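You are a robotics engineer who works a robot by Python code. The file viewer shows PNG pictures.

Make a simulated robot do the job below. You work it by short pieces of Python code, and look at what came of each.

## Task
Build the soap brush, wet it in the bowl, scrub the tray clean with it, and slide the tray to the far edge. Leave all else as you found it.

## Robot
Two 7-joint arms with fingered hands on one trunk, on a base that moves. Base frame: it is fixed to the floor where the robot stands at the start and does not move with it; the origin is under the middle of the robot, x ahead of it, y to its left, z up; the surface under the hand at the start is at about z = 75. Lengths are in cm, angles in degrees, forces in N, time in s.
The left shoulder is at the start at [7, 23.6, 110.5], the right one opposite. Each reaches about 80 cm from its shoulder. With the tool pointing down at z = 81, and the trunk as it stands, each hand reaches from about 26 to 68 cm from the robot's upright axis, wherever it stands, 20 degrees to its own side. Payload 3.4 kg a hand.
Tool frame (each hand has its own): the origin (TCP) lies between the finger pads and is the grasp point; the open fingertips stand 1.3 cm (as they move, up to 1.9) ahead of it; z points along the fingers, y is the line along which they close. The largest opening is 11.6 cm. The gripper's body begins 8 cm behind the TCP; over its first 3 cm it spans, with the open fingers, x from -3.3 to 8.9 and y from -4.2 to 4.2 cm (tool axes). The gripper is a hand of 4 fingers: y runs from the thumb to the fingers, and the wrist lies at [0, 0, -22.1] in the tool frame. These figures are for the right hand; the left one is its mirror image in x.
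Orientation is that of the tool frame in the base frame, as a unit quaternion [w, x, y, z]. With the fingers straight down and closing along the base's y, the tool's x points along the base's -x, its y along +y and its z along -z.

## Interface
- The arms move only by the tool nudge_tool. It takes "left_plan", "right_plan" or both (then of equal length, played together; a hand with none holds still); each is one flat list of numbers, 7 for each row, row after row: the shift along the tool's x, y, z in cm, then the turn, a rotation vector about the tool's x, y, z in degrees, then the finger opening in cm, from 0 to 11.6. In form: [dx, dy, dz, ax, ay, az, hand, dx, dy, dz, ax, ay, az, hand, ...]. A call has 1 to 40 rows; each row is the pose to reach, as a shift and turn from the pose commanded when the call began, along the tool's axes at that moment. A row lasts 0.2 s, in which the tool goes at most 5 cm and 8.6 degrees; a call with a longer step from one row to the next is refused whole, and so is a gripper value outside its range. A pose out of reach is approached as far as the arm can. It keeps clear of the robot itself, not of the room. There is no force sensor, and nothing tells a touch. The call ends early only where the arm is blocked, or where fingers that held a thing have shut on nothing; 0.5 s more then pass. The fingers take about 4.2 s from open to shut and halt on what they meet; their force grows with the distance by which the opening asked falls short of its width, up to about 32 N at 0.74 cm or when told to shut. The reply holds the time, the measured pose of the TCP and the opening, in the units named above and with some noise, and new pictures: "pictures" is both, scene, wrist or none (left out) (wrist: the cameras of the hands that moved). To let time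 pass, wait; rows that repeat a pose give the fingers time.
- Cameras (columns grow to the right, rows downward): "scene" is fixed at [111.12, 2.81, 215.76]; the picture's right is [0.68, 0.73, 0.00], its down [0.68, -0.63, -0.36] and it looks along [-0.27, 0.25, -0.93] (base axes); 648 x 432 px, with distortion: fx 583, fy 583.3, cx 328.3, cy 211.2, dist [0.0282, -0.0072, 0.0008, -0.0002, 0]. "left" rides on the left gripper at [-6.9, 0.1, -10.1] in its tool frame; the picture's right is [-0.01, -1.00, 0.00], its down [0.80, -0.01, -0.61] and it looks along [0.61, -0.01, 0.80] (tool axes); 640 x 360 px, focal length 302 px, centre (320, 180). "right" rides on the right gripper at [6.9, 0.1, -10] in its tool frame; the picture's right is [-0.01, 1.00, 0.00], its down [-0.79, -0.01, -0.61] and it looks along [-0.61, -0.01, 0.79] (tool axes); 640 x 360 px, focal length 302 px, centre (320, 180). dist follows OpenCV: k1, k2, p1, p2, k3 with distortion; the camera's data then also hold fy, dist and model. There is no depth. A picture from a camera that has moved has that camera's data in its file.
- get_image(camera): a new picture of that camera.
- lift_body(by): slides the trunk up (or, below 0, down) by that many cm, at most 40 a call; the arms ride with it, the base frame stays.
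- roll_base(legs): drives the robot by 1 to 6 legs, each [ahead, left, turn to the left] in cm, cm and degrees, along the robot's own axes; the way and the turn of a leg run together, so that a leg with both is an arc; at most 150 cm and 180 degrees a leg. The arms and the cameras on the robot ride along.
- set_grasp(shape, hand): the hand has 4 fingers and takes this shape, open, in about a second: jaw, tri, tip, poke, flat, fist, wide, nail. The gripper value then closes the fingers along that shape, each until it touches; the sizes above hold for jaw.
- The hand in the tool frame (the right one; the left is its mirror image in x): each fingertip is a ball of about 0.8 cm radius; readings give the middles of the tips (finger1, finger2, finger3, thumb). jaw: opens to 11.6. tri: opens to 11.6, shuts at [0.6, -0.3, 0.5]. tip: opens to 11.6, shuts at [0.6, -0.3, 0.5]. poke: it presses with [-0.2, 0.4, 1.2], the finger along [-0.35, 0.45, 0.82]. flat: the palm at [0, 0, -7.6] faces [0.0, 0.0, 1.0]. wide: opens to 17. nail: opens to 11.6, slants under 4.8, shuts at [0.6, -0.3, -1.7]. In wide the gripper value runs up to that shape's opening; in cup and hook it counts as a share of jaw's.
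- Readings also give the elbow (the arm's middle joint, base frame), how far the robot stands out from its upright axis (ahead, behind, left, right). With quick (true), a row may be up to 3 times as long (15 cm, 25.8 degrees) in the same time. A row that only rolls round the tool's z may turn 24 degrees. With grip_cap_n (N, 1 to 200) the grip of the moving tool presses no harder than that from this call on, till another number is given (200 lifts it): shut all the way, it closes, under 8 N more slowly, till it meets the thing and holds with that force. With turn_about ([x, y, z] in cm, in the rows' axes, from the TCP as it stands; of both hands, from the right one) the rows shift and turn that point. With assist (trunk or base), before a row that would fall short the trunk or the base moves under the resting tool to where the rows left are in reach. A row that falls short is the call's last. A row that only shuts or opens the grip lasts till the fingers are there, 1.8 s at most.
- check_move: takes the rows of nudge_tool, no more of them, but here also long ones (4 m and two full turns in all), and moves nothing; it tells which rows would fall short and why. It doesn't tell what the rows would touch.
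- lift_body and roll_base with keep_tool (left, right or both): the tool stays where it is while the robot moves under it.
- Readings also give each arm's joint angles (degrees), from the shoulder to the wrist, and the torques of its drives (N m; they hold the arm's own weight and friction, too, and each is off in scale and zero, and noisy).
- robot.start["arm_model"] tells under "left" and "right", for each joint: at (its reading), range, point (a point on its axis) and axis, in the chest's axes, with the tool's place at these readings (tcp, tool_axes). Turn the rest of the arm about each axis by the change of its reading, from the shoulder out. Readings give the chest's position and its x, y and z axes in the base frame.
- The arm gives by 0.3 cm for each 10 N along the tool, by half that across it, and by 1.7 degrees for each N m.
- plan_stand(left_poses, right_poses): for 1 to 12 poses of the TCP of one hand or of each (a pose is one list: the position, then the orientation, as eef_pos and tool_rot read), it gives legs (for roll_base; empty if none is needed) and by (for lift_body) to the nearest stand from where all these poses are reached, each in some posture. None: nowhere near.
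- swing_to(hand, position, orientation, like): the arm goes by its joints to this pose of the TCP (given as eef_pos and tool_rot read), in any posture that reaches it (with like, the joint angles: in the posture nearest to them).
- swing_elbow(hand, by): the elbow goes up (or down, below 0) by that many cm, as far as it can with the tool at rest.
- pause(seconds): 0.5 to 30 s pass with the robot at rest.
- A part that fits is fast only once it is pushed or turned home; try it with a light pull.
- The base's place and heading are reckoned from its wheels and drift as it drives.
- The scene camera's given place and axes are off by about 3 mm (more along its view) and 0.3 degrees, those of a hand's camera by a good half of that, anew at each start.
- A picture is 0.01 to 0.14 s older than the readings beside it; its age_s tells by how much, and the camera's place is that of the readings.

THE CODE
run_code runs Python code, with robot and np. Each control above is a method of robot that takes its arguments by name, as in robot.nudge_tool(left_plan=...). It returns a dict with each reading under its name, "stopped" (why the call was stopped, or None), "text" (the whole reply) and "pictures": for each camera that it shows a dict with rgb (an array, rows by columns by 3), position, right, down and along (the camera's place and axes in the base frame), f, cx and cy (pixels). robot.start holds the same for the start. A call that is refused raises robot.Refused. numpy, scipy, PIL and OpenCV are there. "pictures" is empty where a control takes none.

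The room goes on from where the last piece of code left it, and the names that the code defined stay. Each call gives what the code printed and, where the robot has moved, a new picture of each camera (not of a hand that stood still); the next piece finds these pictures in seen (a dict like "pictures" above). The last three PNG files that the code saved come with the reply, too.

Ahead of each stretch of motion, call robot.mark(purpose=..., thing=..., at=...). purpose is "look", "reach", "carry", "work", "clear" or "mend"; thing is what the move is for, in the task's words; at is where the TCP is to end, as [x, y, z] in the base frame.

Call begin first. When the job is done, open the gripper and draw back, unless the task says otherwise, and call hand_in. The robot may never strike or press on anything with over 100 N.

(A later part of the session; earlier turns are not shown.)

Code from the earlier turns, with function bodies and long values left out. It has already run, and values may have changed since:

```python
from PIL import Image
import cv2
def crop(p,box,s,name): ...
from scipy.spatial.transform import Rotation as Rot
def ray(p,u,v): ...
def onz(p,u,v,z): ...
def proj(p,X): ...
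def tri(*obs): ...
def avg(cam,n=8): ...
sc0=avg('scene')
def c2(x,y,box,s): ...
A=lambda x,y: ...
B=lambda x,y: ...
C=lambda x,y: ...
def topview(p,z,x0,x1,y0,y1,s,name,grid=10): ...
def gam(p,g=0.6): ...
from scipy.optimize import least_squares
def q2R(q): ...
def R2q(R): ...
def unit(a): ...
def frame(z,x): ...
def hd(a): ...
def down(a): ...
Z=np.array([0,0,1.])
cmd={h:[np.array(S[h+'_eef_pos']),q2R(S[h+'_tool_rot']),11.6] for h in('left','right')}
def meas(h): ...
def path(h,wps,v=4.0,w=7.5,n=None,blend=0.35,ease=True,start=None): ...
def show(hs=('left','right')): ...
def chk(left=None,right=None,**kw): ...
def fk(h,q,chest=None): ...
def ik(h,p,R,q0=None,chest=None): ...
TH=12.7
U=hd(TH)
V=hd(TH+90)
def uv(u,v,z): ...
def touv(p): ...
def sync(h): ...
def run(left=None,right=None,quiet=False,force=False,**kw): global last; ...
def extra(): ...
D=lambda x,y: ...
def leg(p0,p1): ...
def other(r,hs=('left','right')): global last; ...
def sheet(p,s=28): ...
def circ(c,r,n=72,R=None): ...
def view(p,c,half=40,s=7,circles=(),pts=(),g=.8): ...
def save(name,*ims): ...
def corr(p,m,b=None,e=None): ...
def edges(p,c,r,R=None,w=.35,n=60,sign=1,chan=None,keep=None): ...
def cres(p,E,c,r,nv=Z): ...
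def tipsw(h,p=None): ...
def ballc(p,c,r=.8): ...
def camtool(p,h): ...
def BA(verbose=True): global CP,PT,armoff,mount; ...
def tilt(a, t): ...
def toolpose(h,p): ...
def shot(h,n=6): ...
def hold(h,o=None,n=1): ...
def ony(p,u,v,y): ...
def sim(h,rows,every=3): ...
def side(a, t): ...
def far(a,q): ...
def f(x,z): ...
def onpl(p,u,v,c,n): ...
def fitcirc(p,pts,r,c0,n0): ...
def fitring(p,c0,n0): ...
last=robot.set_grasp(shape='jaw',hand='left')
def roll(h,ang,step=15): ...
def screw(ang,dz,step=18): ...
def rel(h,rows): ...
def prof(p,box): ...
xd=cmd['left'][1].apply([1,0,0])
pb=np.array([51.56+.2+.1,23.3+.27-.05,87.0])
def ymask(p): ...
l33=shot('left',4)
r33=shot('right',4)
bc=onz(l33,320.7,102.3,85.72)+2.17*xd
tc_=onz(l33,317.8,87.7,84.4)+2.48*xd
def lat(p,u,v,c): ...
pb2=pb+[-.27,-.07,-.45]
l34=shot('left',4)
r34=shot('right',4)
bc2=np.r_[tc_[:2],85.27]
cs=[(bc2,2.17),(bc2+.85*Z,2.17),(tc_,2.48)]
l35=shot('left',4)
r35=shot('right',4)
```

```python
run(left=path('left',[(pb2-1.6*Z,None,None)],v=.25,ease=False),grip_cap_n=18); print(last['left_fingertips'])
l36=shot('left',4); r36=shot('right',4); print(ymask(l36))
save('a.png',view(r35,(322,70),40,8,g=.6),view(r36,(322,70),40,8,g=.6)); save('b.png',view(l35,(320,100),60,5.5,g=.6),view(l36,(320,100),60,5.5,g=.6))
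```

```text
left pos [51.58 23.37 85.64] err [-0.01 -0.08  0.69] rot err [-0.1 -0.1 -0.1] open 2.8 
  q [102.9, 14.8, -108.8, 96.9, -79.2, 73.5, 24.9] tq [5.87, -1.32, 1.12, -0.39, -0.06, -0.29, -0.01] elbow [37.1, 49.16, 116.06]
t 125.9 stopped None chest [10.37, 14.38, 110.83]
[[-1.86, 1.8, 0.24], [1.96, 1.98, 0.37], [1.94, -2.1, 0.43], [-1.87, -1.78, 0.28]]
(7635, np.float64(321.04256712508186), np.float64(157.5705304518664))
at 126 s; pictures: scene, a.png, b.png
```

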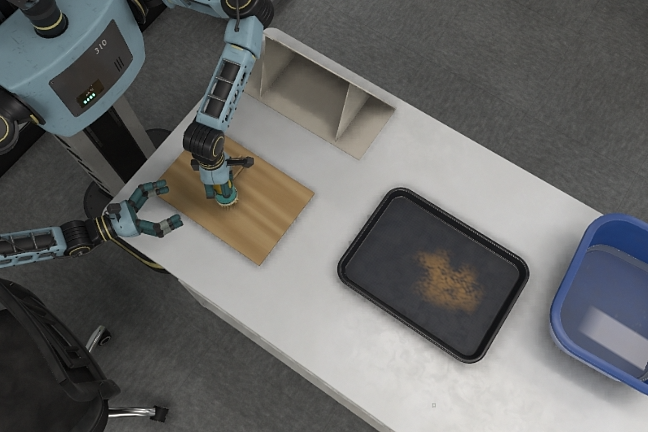

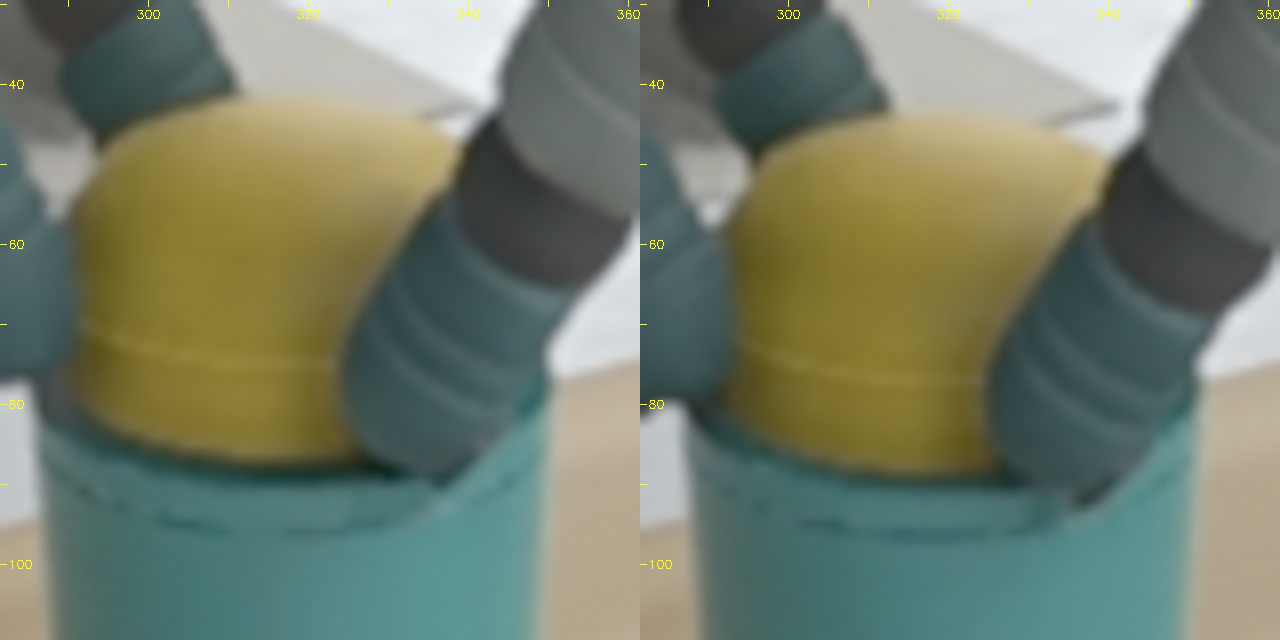

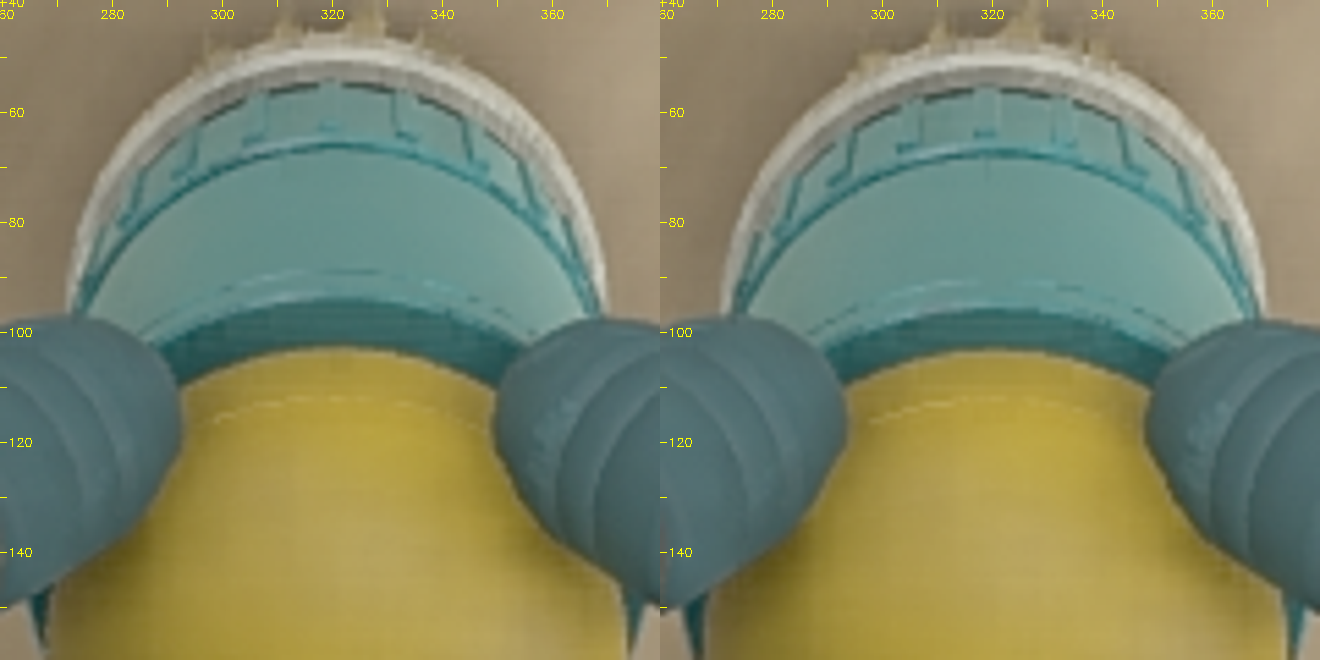

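```python
run(left=path('left',[(pb2+.1*Z,None,None)],v=.5,ease=False)); print(last['left_fingertips'])
l37=shot('left',3); r37=shot('right',3); print(ymask(l37))
save('a.png',view(r36,(322,110),90,4,g=.6),view(r37,(322,110),90,4,g=.6)); save('b.png',view(l36,(320,100),60,5.5,g=.6),view(l37,(320,100),60,5.5,g=.6))
```

```text
left pos [51.57 23.48 86.68] err [-0.02  0.03  0.03] rot err [-0.1  0.  -0.1] open 2.78 
  q [103.9, 15.2, -107.8, 97.5, -78.2, 74.7, 25.0] tq [12.69, 1.06, 5.1, -0.9, -0.03, 0.05, -0.02] elbow [37.17, 49.33, 116.55]
t 127.3 stopped None chest [10.5, 14.4, 110.86]
[[-1.9, 1.82, 0.47], [1.96, 1.98, 0.37], [1.94, -2.1, 0.43], [-1.87, -1.78, 0.28]]
(7565, np.float64(321.0916060806345), np.float64(156.82802379378717))
at 127 s; pictures: scene, left, a.png, b.png
```

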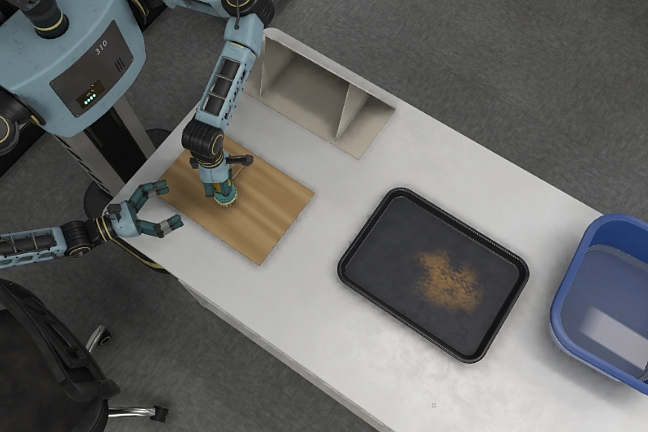

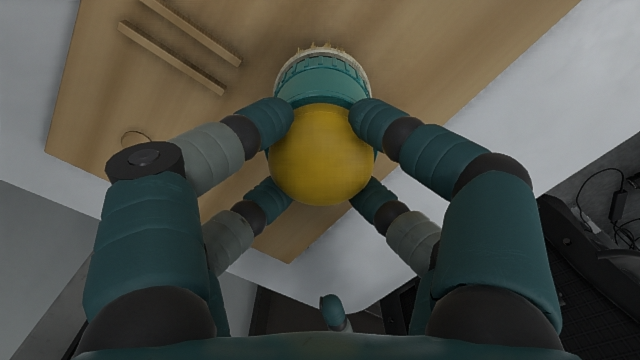

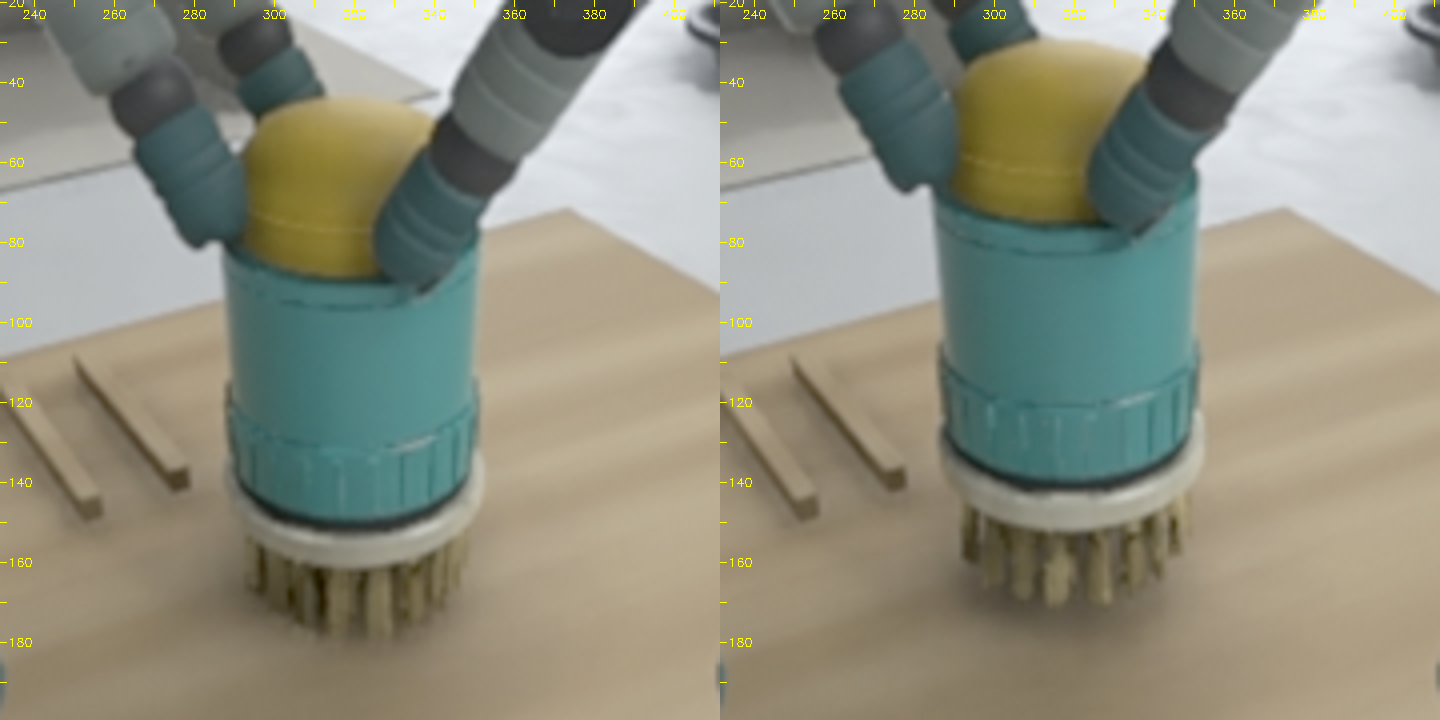

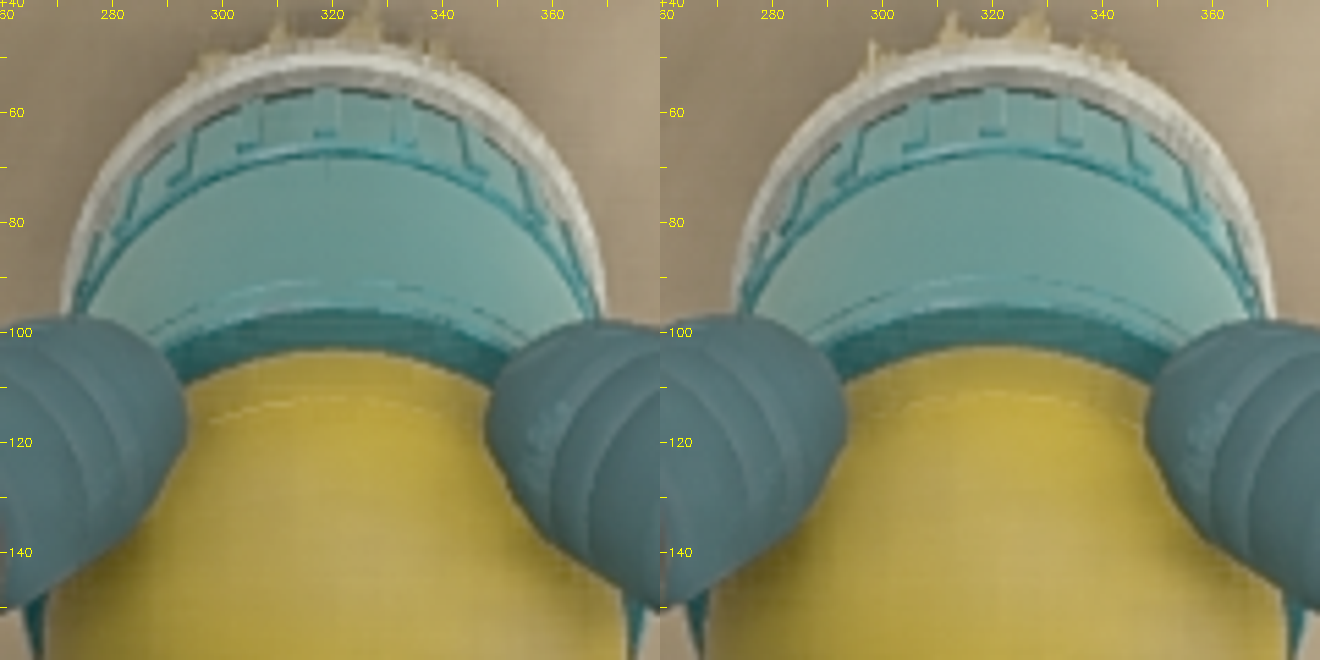

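```python
pr=cmd['right'][0]; prt=uv(55,-11,92); Rt_=down(180+TH)
q0=np.array(last['right_joint angles']); q1,e,el=ik('right',prt,Rt_,[120,35,-120,110,-65,75,120]); print(q1,e,el)
wps=[]
for s_ in(.2,.4,.6,.8):
    p,R,_=fk('right',q0+(q1-q0)*s_); wps.append((pr*(1-s_)+prt*s_,R,8+3.6*s_))
Rr=path('right',wps+[(prt,Rt_,11.6)],v=3,w=8); sim('right',Rr,4)
R_=cmd['left'][1]; p0=pb2-.95*Z; pg=np.r_[p0[:2],81.9]; Rb=down(180+TH)
L=[(pb2-.5*Z,R_,0),(p0,R_,0)]+[(p0,R_,5.4)]*7
L+=path('left',[(pg,Rb,5.4)],v=1.0,start=L[-1]); L+=[(pg,Rb,0)]*6
robot.mark(purpose='reach',thing='soap brush',at=list(pg))
run(left=L,right=Rr,grip_cap_n=200); print(last['left_fingertips'],last['stands out'])
l38=shot('left',3); save('a.png',view(l38,(320,170),130,3,g=.6))
```

```text
[ 128.8   54.3 -128.2  117.   -72.8   76.3  143. ] 0.0 [ 41.3 -24.6 120.5]
0 [  55.7   83.8 -107.3  128.8   43.9   31.3   92.2] 0.0 [ 32.1 -32.7 106.8]
4 [  63.2   75.3 -107.7  107.8   16.    56.6  104.8] 0.0 [ 35.7 -30.7 105.6]
8 [  74.4   66.2 -106.4   91.6   -5.2   75.6  109.2] 0.0 [ 39.9 -27.9 106.3]
12 [  88.5   61.1 -106.5   88.6  -27.6   84.   113.1] 0.0 [ 42.3 -26.1 109.5]
16 [ 102.5   60.1 -107.9   99.1  -51.7   84.1  123.6] 0.0 [ 42.5 -25.8 113.4]
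20 [ 113.    59.5 -110.4  115.3  -76.5   84.1  142.8] 0.0 [ 42.  -25.7 116.2]
21 [ 113.9   59.  -110.9  117.   -79.3   84.6  145.1] 0.0 [ 42.  -25.6 116.5]
left pos [51.64 23.43 81.88] err [ 0.05 -0.02 -0.02] rot err [ 0.   0.  -0.1] open 3.39 
  q [98.6, 14.3, -110.5, 96.5, -83.7, 70.9, -10.0] tq [12.86, 1.14, 4.93, -0.37, -0.04, 0.02, 0.04] elbow [37.33, 49.12, 113.77]
right pos [56.07  1.37 92.07] err [-0.    0.01  0.07] rot err [ 0.2  0.  -0.2] open 11.62 
  q [111.8, 60.4, -107.7, 117.8, -80.0, 86.1, 145.4] tq [9.52, -2.33, 6.42, -1.17, -0.08, 0.1, 0.14] elbow [41.35, -26.14, 115.62]
t 132.4 stopped None chest [10.64, 14.43, 110.76]
[[-1.91, 2.32, 0.42], [1.89, 2.22, 0.41], [1.96, -2.32, 0.36], [-1.96, -2.27, 0.29]] [51.9, 26.3, 34.0, 53.1]
at 132 s; pictures: scene, right, left, a.png
```

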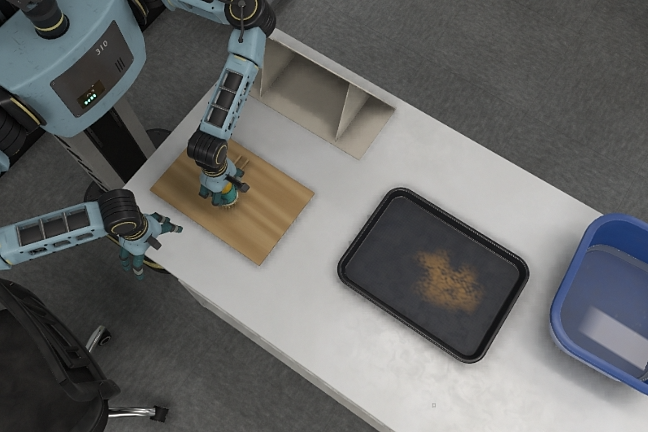

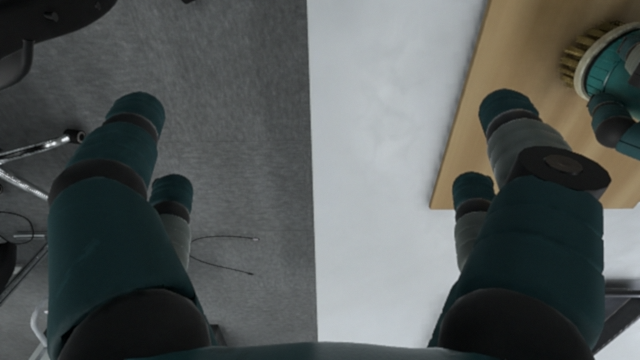

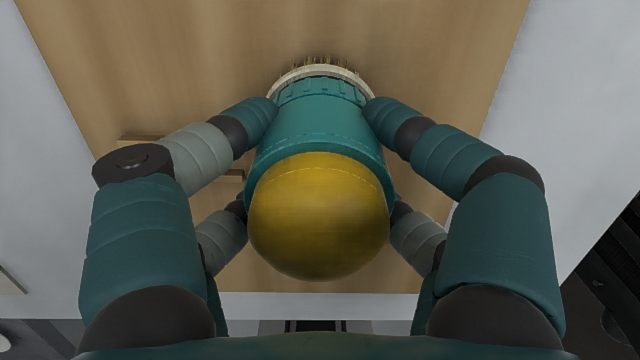

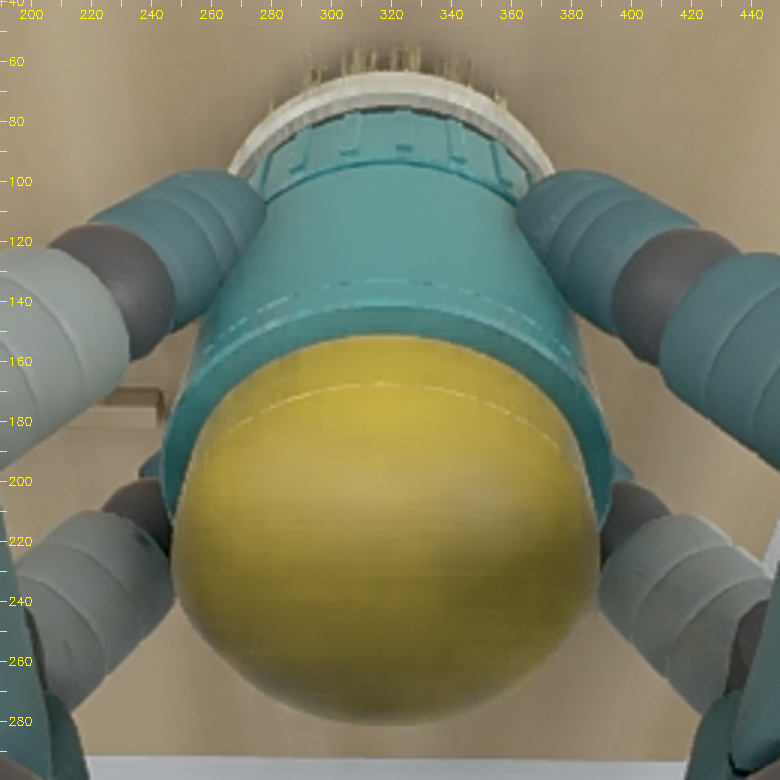

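```python
robot.mark(purpose='carry',thing='soap brush',at=list(uv(150,42,100)))
run(left=path('left',[(pg+5*Z,None,None),(uv(55,20,95),None,None)],v=3),quiet=True)
other(robot.lift_body(by=17))
l39=shot('left',3); crop(gam(l39,.6),(0,0,640,360),2,'a.png')
```

```text
[] [10.66, 14.64, 12.6] [51.3, 26.3, 42.8, 53.0]
left pos [ 49.28  31.62 112.01] err [ 0.03 -0.02  0.02] rot err [ 0.  -0.1 -0.1] open 3.39 
  q [112.3, 33.7, -102.5, 109.1, -72.6, 84.2, -17.2] tq [10.97, 0.57, 5.21, -1.39, -0.06, 0.03, 0.0] elbow [31.41, 56.54, 136.4]
right pos [ 56.13   1.4  108.98] err [ 0.01  0.11 -0.05] rot err [ 0.   0.1 -0.2] open 11.62 
  q [113.0, 60.2, -109.2, 117.8, -79.7, 85.6, 145.3] tq [8.82, -1.47, 6.44, -0.95, 0.04, 0.05, 0.05] elbow [41.79, -25.94, 132.74]
t 136.7 stopped None chest [10.56, 14.43, 127.59]
at 137 s; pictures: scene, right, left, a.png
```

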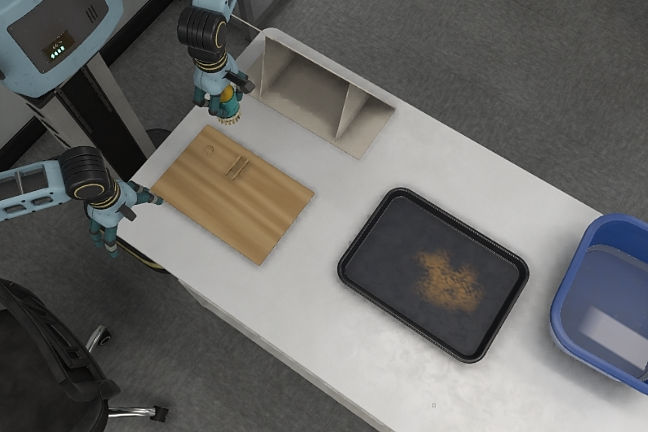

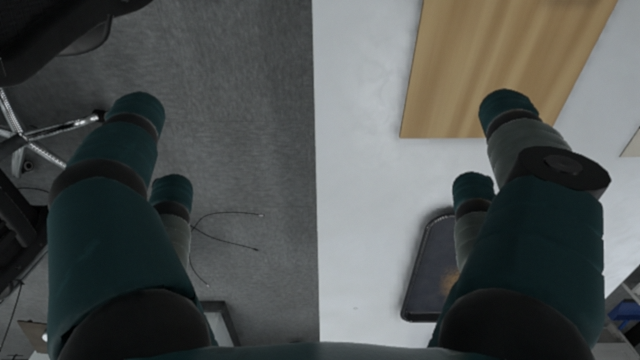

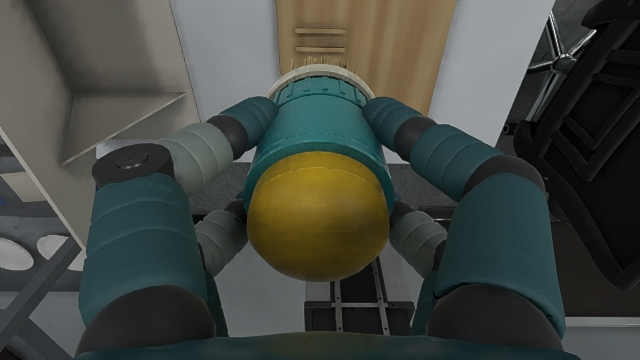

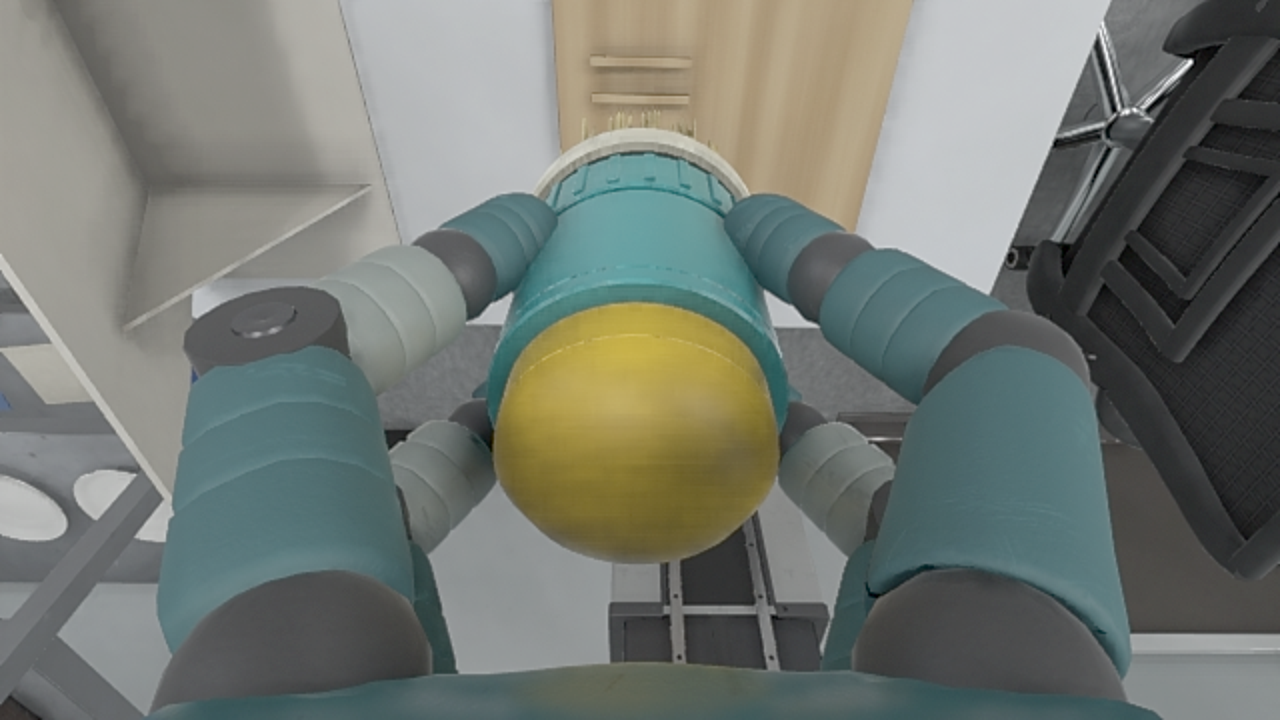

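```python
def rrect(x0,x1,y0,y1,r,n=8):
    P=[]
    for cx,cy,a in((x1-r,y1-r,0),(x0+r,y1-r,90),(x0+r,y0+r,180),(x1-r,y0+r,270)):
        P+=[(cx+r*np.cos(np.radians(t)),cy+r*np.sin(np.radians(t))) for t in np.linspace(a,a+90,n)]
    P=np.array(P+[P[0]]); return np.vstack([np.linspace(a,b,max(2,int(np.linalg.norm(a-b)))) for a,b in zip(P,P[1:])])
BASE=rrect(-22.5,22.5,-22.5,22.5,7); COL=rrect(-21,-6,-11,11,1); UP=np.vstack([rrect(-26.3,13,-18,18,3),rrect(0,14,-30.5,30.5,5),rrect(22,36,29,43,6),rrect(14,28,-53,-39,6)])
def dbox(P,u0,u1,v0,v1): return np.hypot(np.maximum(0,np.maximum(u0-P[:,0],P[:,0]-u1)),np.maximum(0,np.maximum(v0-P[:,1],P[:,1]-v1))).min()
def along(p0,l,s):
    th=np.radians(l[2]*s); M=np.eye(2) if abs(th)<1e-6 else np.array([[np.sin(th),-(1-np.cos(th))],[1-np.cos(th),np.sin(th)]])/th
    d=Rot.from_euler('z',p0[2],degrees=True).apply(np.r_[M@np.array(l[:2])*s,0]); return [p0[0]+d[0],p0[1]+d[1],p0[2]+l[2]*s]
def clear(W):
    for a,b in zip(W,W[1:]):
        l=leg(a,b); out=[]
        for s in np.linspace(0,1,21):
            q=along(a,l,s); M=Rot.from_euler('z',q[2],degrees=True).as_matrix()[:2,:2]; T=lambda P:P@M.T+q[:2]
            out.append([min(dbox(T(BASE),-60,-13,95,200),dbox(T(UP),-60,-13,95,200)),min(dbox(T(BASE),39,44,-10,57),dbox(T(BASE),173,179,-10,57)),dbox(T(COL),28.5,189,-12.4,62.8)])
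        print(b,l,'shelf, leg, top:',np.min(out,0).round(1))
def base_uv(): x,y,h=last['robot x, y, heading']; return [float(np.dot([x,y,0],U)),float(np.dot([x,y,0],V)),h-TH]
W=[base_uv(),[8,45,-6],[13,76,-35],[34,90,-62],[64,89,-88],[122,83,-90]]; clear(W)
other(robot.roll_base(legs=[leg(a,b) for a,b in zip(W[:2],W[1:3])]),hs=())
print(base_uv(),last['stopped'])
l40=shot('left',3); r40=shot('right',3); crop(gam(l40,.6),(0,0,640,360),2,'a.png'); crop(gam(r40,.6),(0,0,640,360),2,'b.png')
```

```text
[8, 45, -6] [-7.37, 32.73, -5.9] shelf, leg, top: [26.8  2.9 20.9]
[13, 76, -35] [-6.24, 31.12, -29.0] shelf, leg, top: [ 5.9  7.  23.9]
[34, 90, -62] [3.46, 25.24, -27.0] shelf, leg, top: [ 5.9  8.7 25.8]
[64, 89, -88] [8.81, 28.97, -26.0] shelf, leg, top: [19.   8.1 28.4]
[122, 83, -90] [7.01, 57.89, -2.0] shelf, leg, top: [35.4  9.8 26.2]
[] [-4.22, 76.81, -21.8] [51.4, 26.3, 42.8, 53.1]
t 180.3 stopped None chest [-3.93, 76.6, 127.47]
[12.769631180889935, 75.85855930285022, -34.5] None
at 180 s; pictures: scene, right, left, a.png, b.png
```

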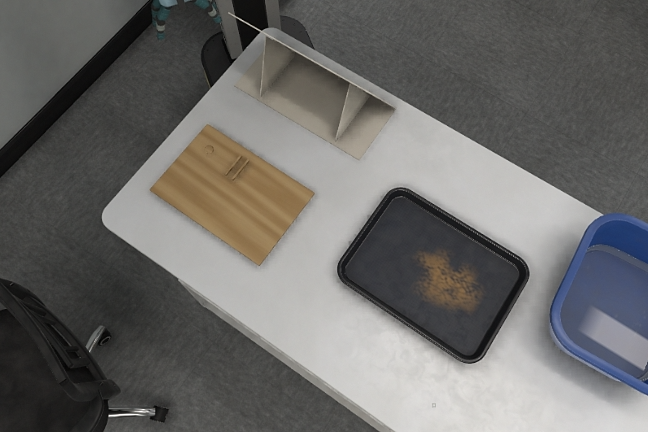

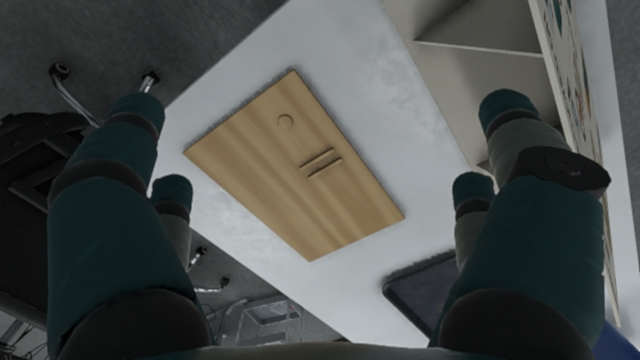

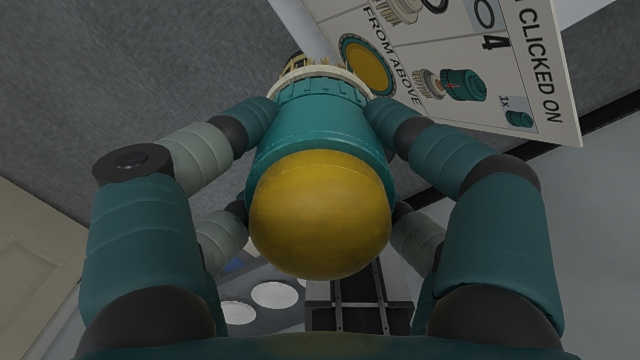

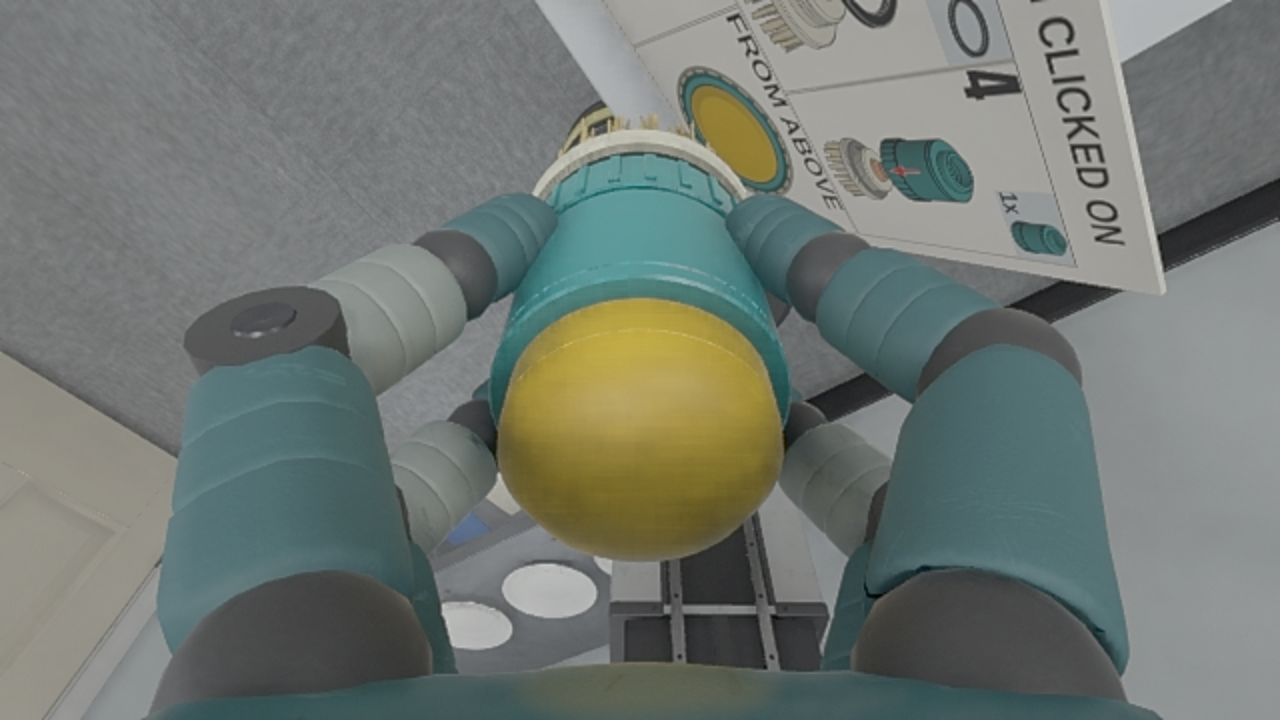

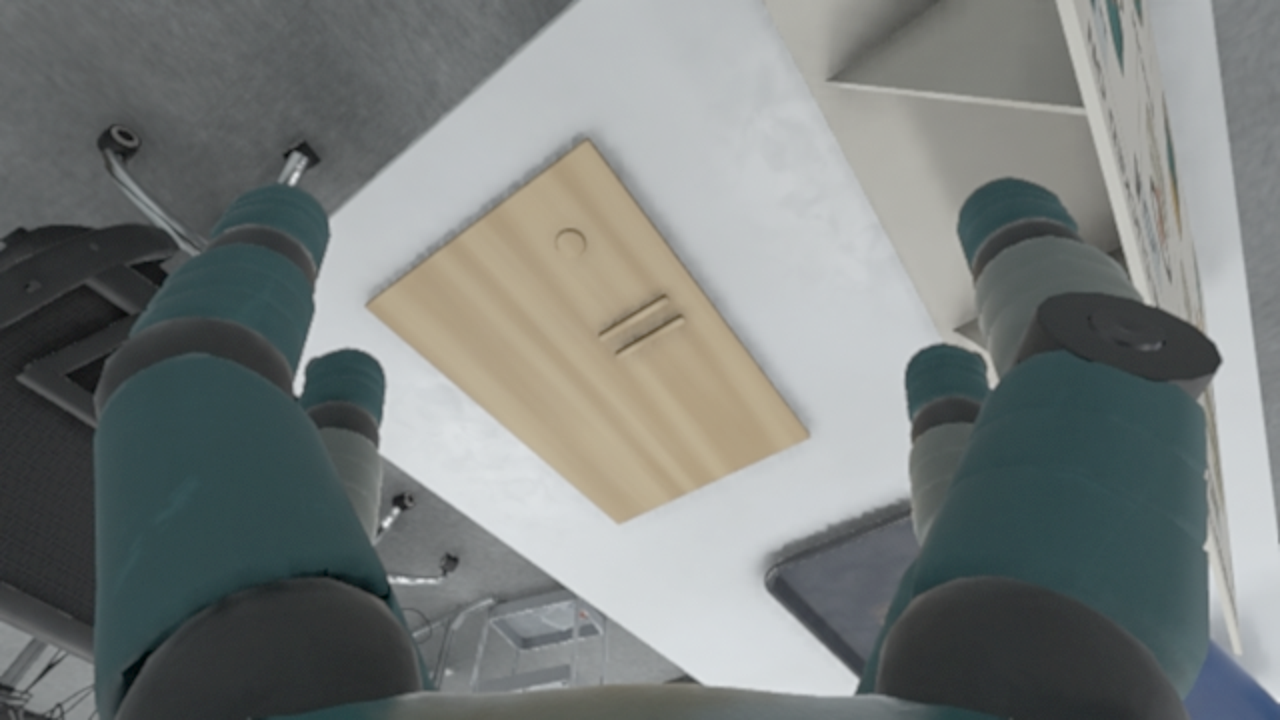

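```python
for n,q in dict(c4=(293.3,68.7),c1=(182.7,152.2),c3=(404.7,217.2),c2=(309,261.5)).items(): print(n,(onz(r40,*q,76.07)-PT[n]).round(2))
print('floor seen',[touv(onz(l40,*q,0)).tolist() for q in[(0,0),(260,0),(0,175),(88,228)]],[touv(onz(r40,*q,0)).tolist() for q in[(639,0),(639,200),(639,300)]])
W=[base_uv(),[30,94,-50],[62,96,-85],[124,84,-90]]; clear(W)
other(robot.roll_base(legs=[leg(a,b) for a,b in zip(W[:2],W[1:3])]),hs=())
print(base_uv(),last['stopped'])
l41=shot('left',3); r41=shot('right',3)
print('floor seen',[touv(onz(l41,*q,0)).tolist() for q in[(0,0),(0,100),(0,200)]])
```

```text
c4 [ 0.09  0.43 -0.  ]
c1 [ 0.39  0.48 -0.  ]
c3 [-0.08  0.7  -0.01]
c2 [0.38 0.82 0.  ]
floor seen [[108.87, 155.17, 0.0], [57.94, 79.91, 0.0], [73.29, 238.08, 0.0], [26.94, 237.58, 0.0]] [[103.45, 117.96, -0.0], [211.65, 113.09, 0.0], [325.55, 107.96, 0.0]]
[30, 94, -50] [0.56, 25.09, -15.5] shelf, leg, top: [ 5.1  9.8 26.4]
[62, 96, -85] [10.56, 30.81, -35.0] shelf, leg, top: [13.5 11.7 31. ]
[124, 84, -90] [14.7, 61.44, -5.0] shelf, leg, top: [31.8 15.6 27.2]
[] [39.75, 107.31, -72.2] [51.4, 26.3, 42.8, 53.0]
t 217.9 stopped None chest [39.52, 106.9, 127.56]
[62.36919431095079, 95.94572528780458, -84.9] None
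floor seen [[184.53, 73.05, -0.0], [204.08, 111.73, 0.0], [233.96, 170.83, 0.0]]
at 218 s; pictures: scene, right, left
```

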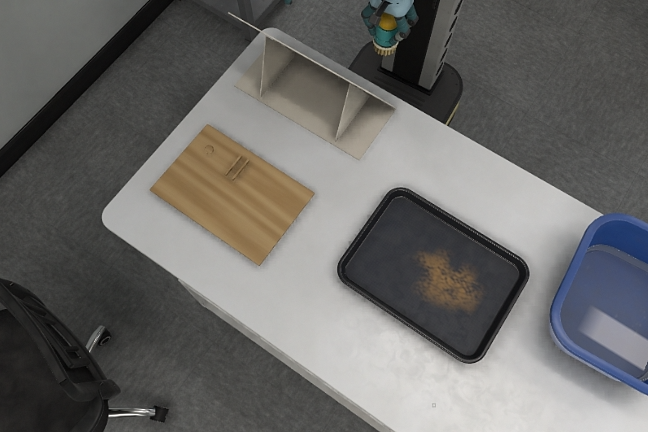

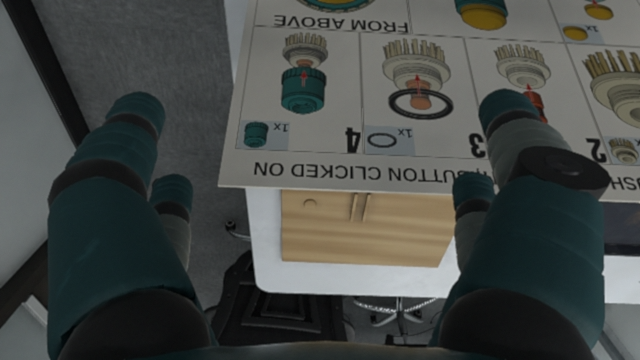

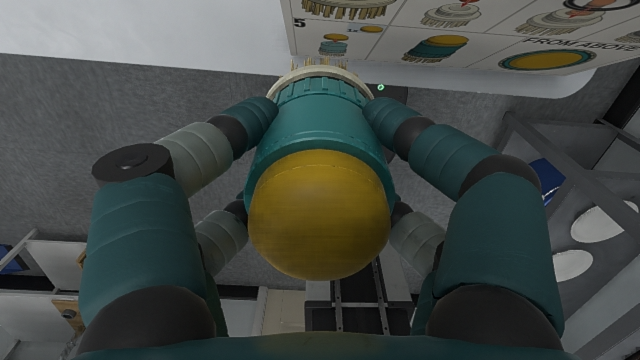

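```python
W=[base_uv(),[86,88,-89],[111,71,-90]]; clear(W)
other(robot.roll_base(legs=[leg(a,b) for a,b in zip(W,W[1:])]))
print(base_uv(),last['stopped'])
l42=shot('left',4); r42=shot('right',4); s42=corr(avg('scene',4),mount['scene'])
crop(gam(l42,.7),(0,0,640,360),2,'a.png'); crop(gam(r42,.7),(0,0,640,360),2,'b.png'); crop(gam(sc0,.7),(520,190,648,410),5,'c.png')
```

```text
[86, 88, -89] [9.19, 23.18, -4.1] shelf, leg, top: [32.2 15.5 31. ]
[111, 71, -90] [17.22, 24.85, -1.0] shelf, leg, top: [53.3 23.8 14.2]
[] [92.55, 93.94, -77.1] [51.4, 26.3, 42.8, 53.0]
left pos [109.92  54.8  111.95] err [ 0.03 -0.17 -0.05] rot err [0. 0. 0.] open 3.26 
  q [112.4, 33.8, -102.4, 109.0, -72.5, 84.4, -17.3] tq [11.67, -0.08, 4.79, -1.16, 0.01, 0.0, -0.01] elbow [134.52, 73.06, 136.41]
right pos [ 79.71  47.81 109.09] err [0.13 0.03 0.05] rot err [-0.1  0.1 -0. ] open 11.62 
  q [113.1, 60.2, -109.1, 117.8, -79.6, 85.7, 145.3] tq [8.95, -2.06, 5.81, -1.21, -0.06, 0.07, 0.08] elbow [52.6, 61.99, 133.05]
t 255.4 stopped None chest [92.36, 93.33, 127.66]
[110.93807447909458, 71.29494884541866, -89.8] None
at 255 s; pictures: scene, right, left, a.png, b.png, c.png
```

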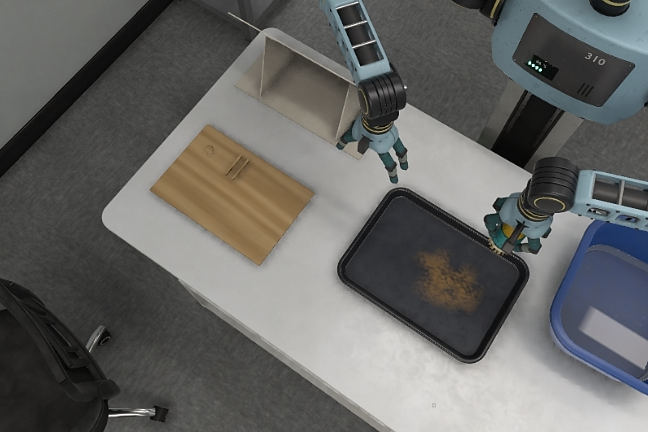

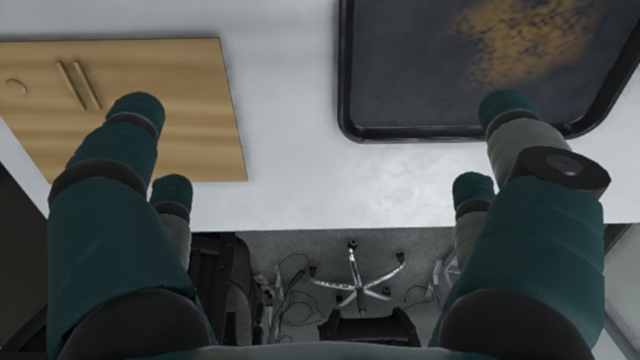

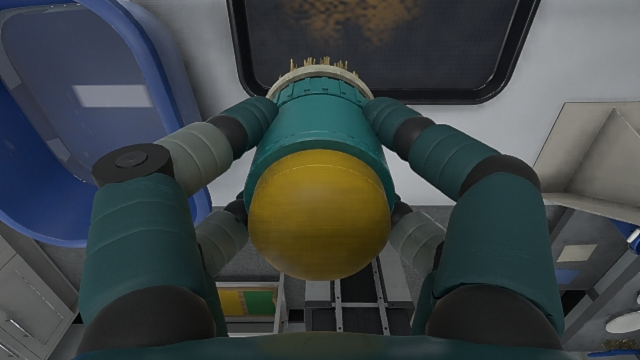

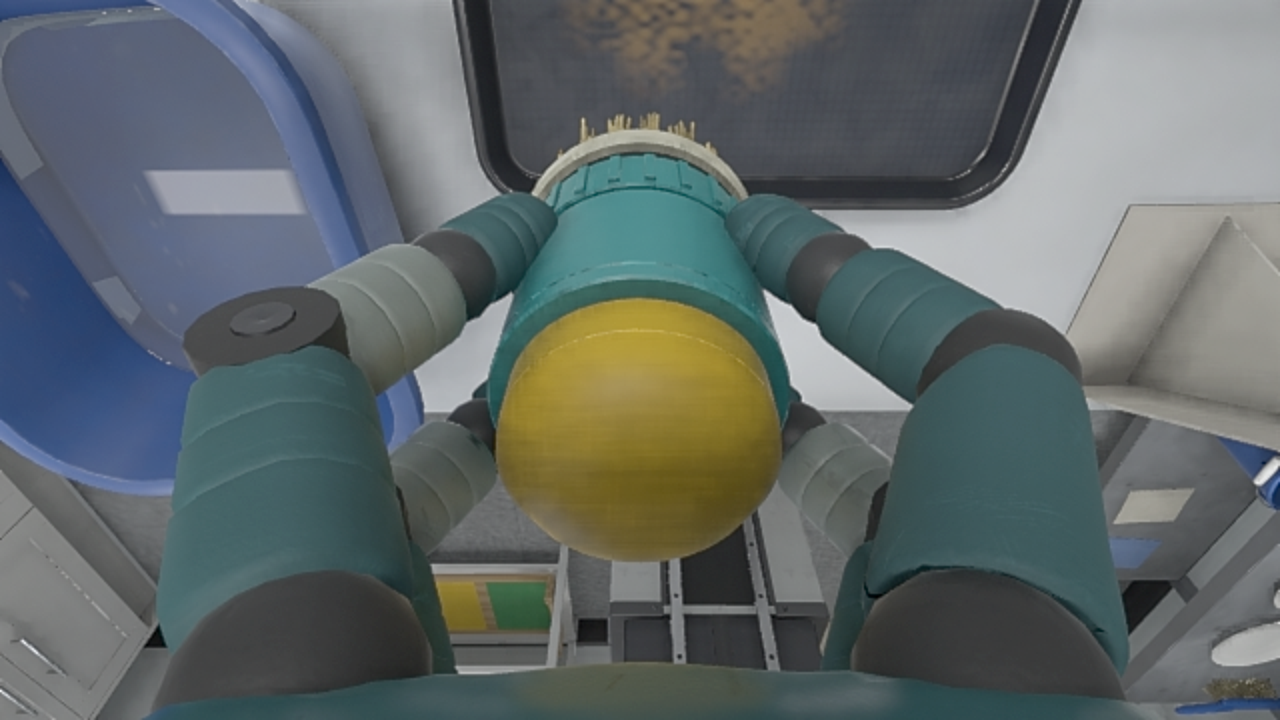

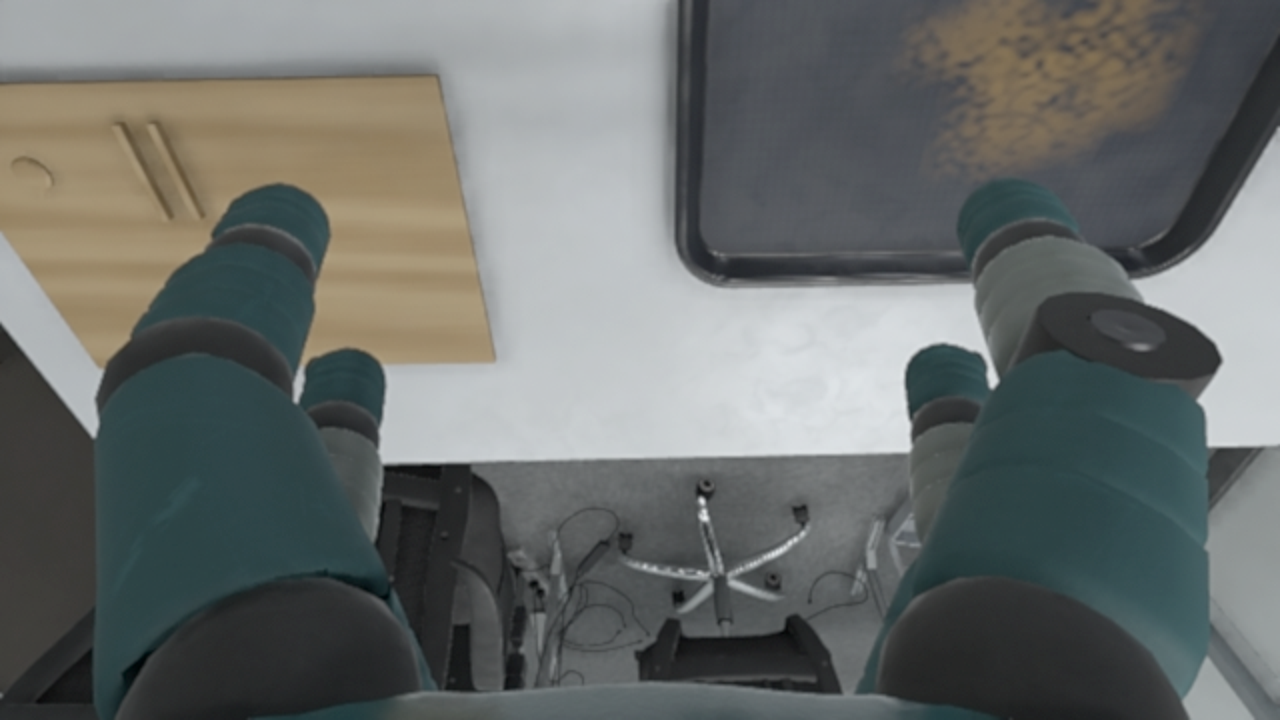

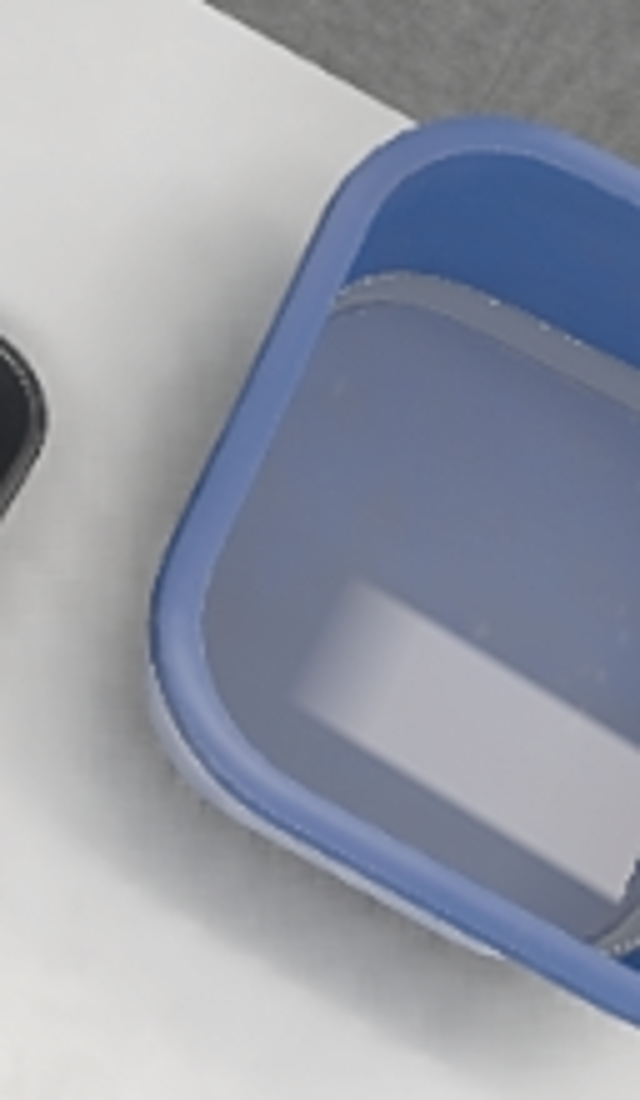

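```python
cs0=corr(sc0,mount['scene'])
def sd_rr(P,c,a,b,r,th):
    q=Rot.from_euler('z',-th,degrees=True).apply(np.atleast_2d(P)-np.r_[c,0])[:,:2]; d=np.abs(q)-[a-r,b-r]
    return np.linalg.norm(np.maximum(d,0),axis=1)+np.minimum(d.max(1),0)-r
G=lambda x,y:c2(x,y,(0,0),2); K_=lambda x,y:c2(x,y,(520,190),5)
tray_s=[G(*q) for q in[(676,530),(730,447),(778,383),(800,375),(830,385),(930,443),(1040,510),(1058,545),(1020,622),(970,712),(940,726),(910,716),(800,644),(685,568)]]
tray_r=[G(*q) for q in[(679,5),(677,120),(675,230),(690,272),(730,287),(850,285),(960,282),(1140,279),(1200,245),(1275,135)]]
tray_l=[G(*q) for q in[(453,3),(465,90),(479,160),(500,192),(830,209),(950,209),(1000,188),(1035,125),(1081,3)]]
flo_s=[G(*q) for q in[(690,535),(740,463),(783,402),(825,400),(1030,522),(1039,545),(1000,620),(957,702),(915,704),(700,562)]]
flo_r=[G(*q) for q in[(709,5),(704,120),(699,220),(730,253),(850,251),(950,250),(1130,247),(1190,215),(1275,50)]]
flo_l=[G(*q) for q in[(488,3),(497,80),(507,140),(750,175),(940,175),(985,150),(1015,70),(1036,3)]]
rim_s=[K_(*q) for q in[(638,172),(560,130),(485,115),(410,128),(340,185),(250,360),(160,555),(149,635),(175,730),(240,805),(400,893),(638,1030)]]
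rim_l=[G(*q) for q in[(245,2),(300,75),(335,150),(368,245),(418,380),(423,420),(405,445),(165,495),(110,489),(50,465),(3,440)]]
wat_s=[K_(*q) for q in[(337,293),(365,274),(410,269),(470,285),(550,322),(638,362),(615,955),(638,940)]]
wat_l=[G(*q) for q in[(2,160),(50,230),(95,292),(140,342),(185,368),(60,2),(15,12)]]
def f(x):
    S_=corr(cs0,np.zeros(6),x[:3]); r=[]
    Rz=Rot.from_euler('z',x[2],degrees=True)
    for n,q in dict(c3=G(438,74),c2=G(495,361)).items(): r+=list(2*(onz(r42,*q,76.07)-Rz.apply(PT[n])-np.r_[x[:2],0])[:2])
    def g(sets,c,a,b,rr,th,z): return list(sd_rr(np.array([onz(p,*q,z) for p,Q in sets for q in Q]),c,a,b,rr,th))
    r+=g([(S_,tray_s),(r42,tray_r),(l42,tray_l)],x[3:5],*x[5:10])
    r+=g([(S_,flo_s),(r42,flo_r),(l42,flo_l)],x[3:5],*x[10:13],x[8],x[13])
    r+=g([(S_,rim_s),(l42,rim_l)],x[14:16],*x[16:21]); r+=g([(S_,wat_s),(l42,wat_l)],x[14:16],*x[21:24],x[19],x[24])
    r+=[(x[16]-x[21])-(x[17]-x[22])]
    return r
s=least_squares(f,[0,0,0,100,48,19,14.5,4,12.7,77,17,12.5,2,75.3,138,73,16,16,7,15,90,13,13,5,82]); X=s.x; sd=np.sqrt(np.diag(np.linalg.inv(s.jac.T@s.jac)))*np.std(s.fun)
print('drift',X[:3].round(2),'tray',X[3:10].round(2),'floor',X[10:14].round(2),'\nrim',X[14:21].round(2),'water',X[21:].round(2),sd[[20,24]],np.std(s.fun))
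DR=X[:3].copy(); SC=lambda p:corr(p,mount['scene'],DR); S0=SC(sc0)
def rrw(c,a,b,r,th,z): P=rrect(-a,a,-b,b,r); return Rot.from_euler('z',th,degrees=True).apply(np.c_[P,0*P[:,0]])+np.r_[c,z]
def over(p,curves,s=2,g=.7):
    im=np.array(Image.fromarray(gam(p,g)['rgb']).resize((int(p['rgb'].shape[1]*s),int(p['rgb'].shape[0]*s)),Image.BICUBIC))
    for Cv in curves:
        for q in (proj(p,Cv)+.5)*s-.5:
            if np.abs(q).max()<5000: cv2.circle(im,(int(q[0]),int(q[1])),1,(255,0,255),-1)
    return im
cv=[rrw(X[3:5],*X[5:10]),rrw(X[14:16],*X[16:21]),rrw(X[14:16],*X[21:24],X[19],X[24])]
save('a.png',over(l42,cv)); save('b.png',over(S0,cv))
```

```text
drift [2.54 0.42 0.99] tray [102.61  50.28  20.43  15.36   4.99  14.07  76.87] floor [18.5  13.27  3.02 75.51] 
rim [138.01  74.13  16.11  18.1    9.34  17.03  90.18] water [12.29 14.33  6.88 80.1 ] [0.18629564 0.27056927] 0.2022231611292398
at 255 s; pictures: a.png, b.png
```

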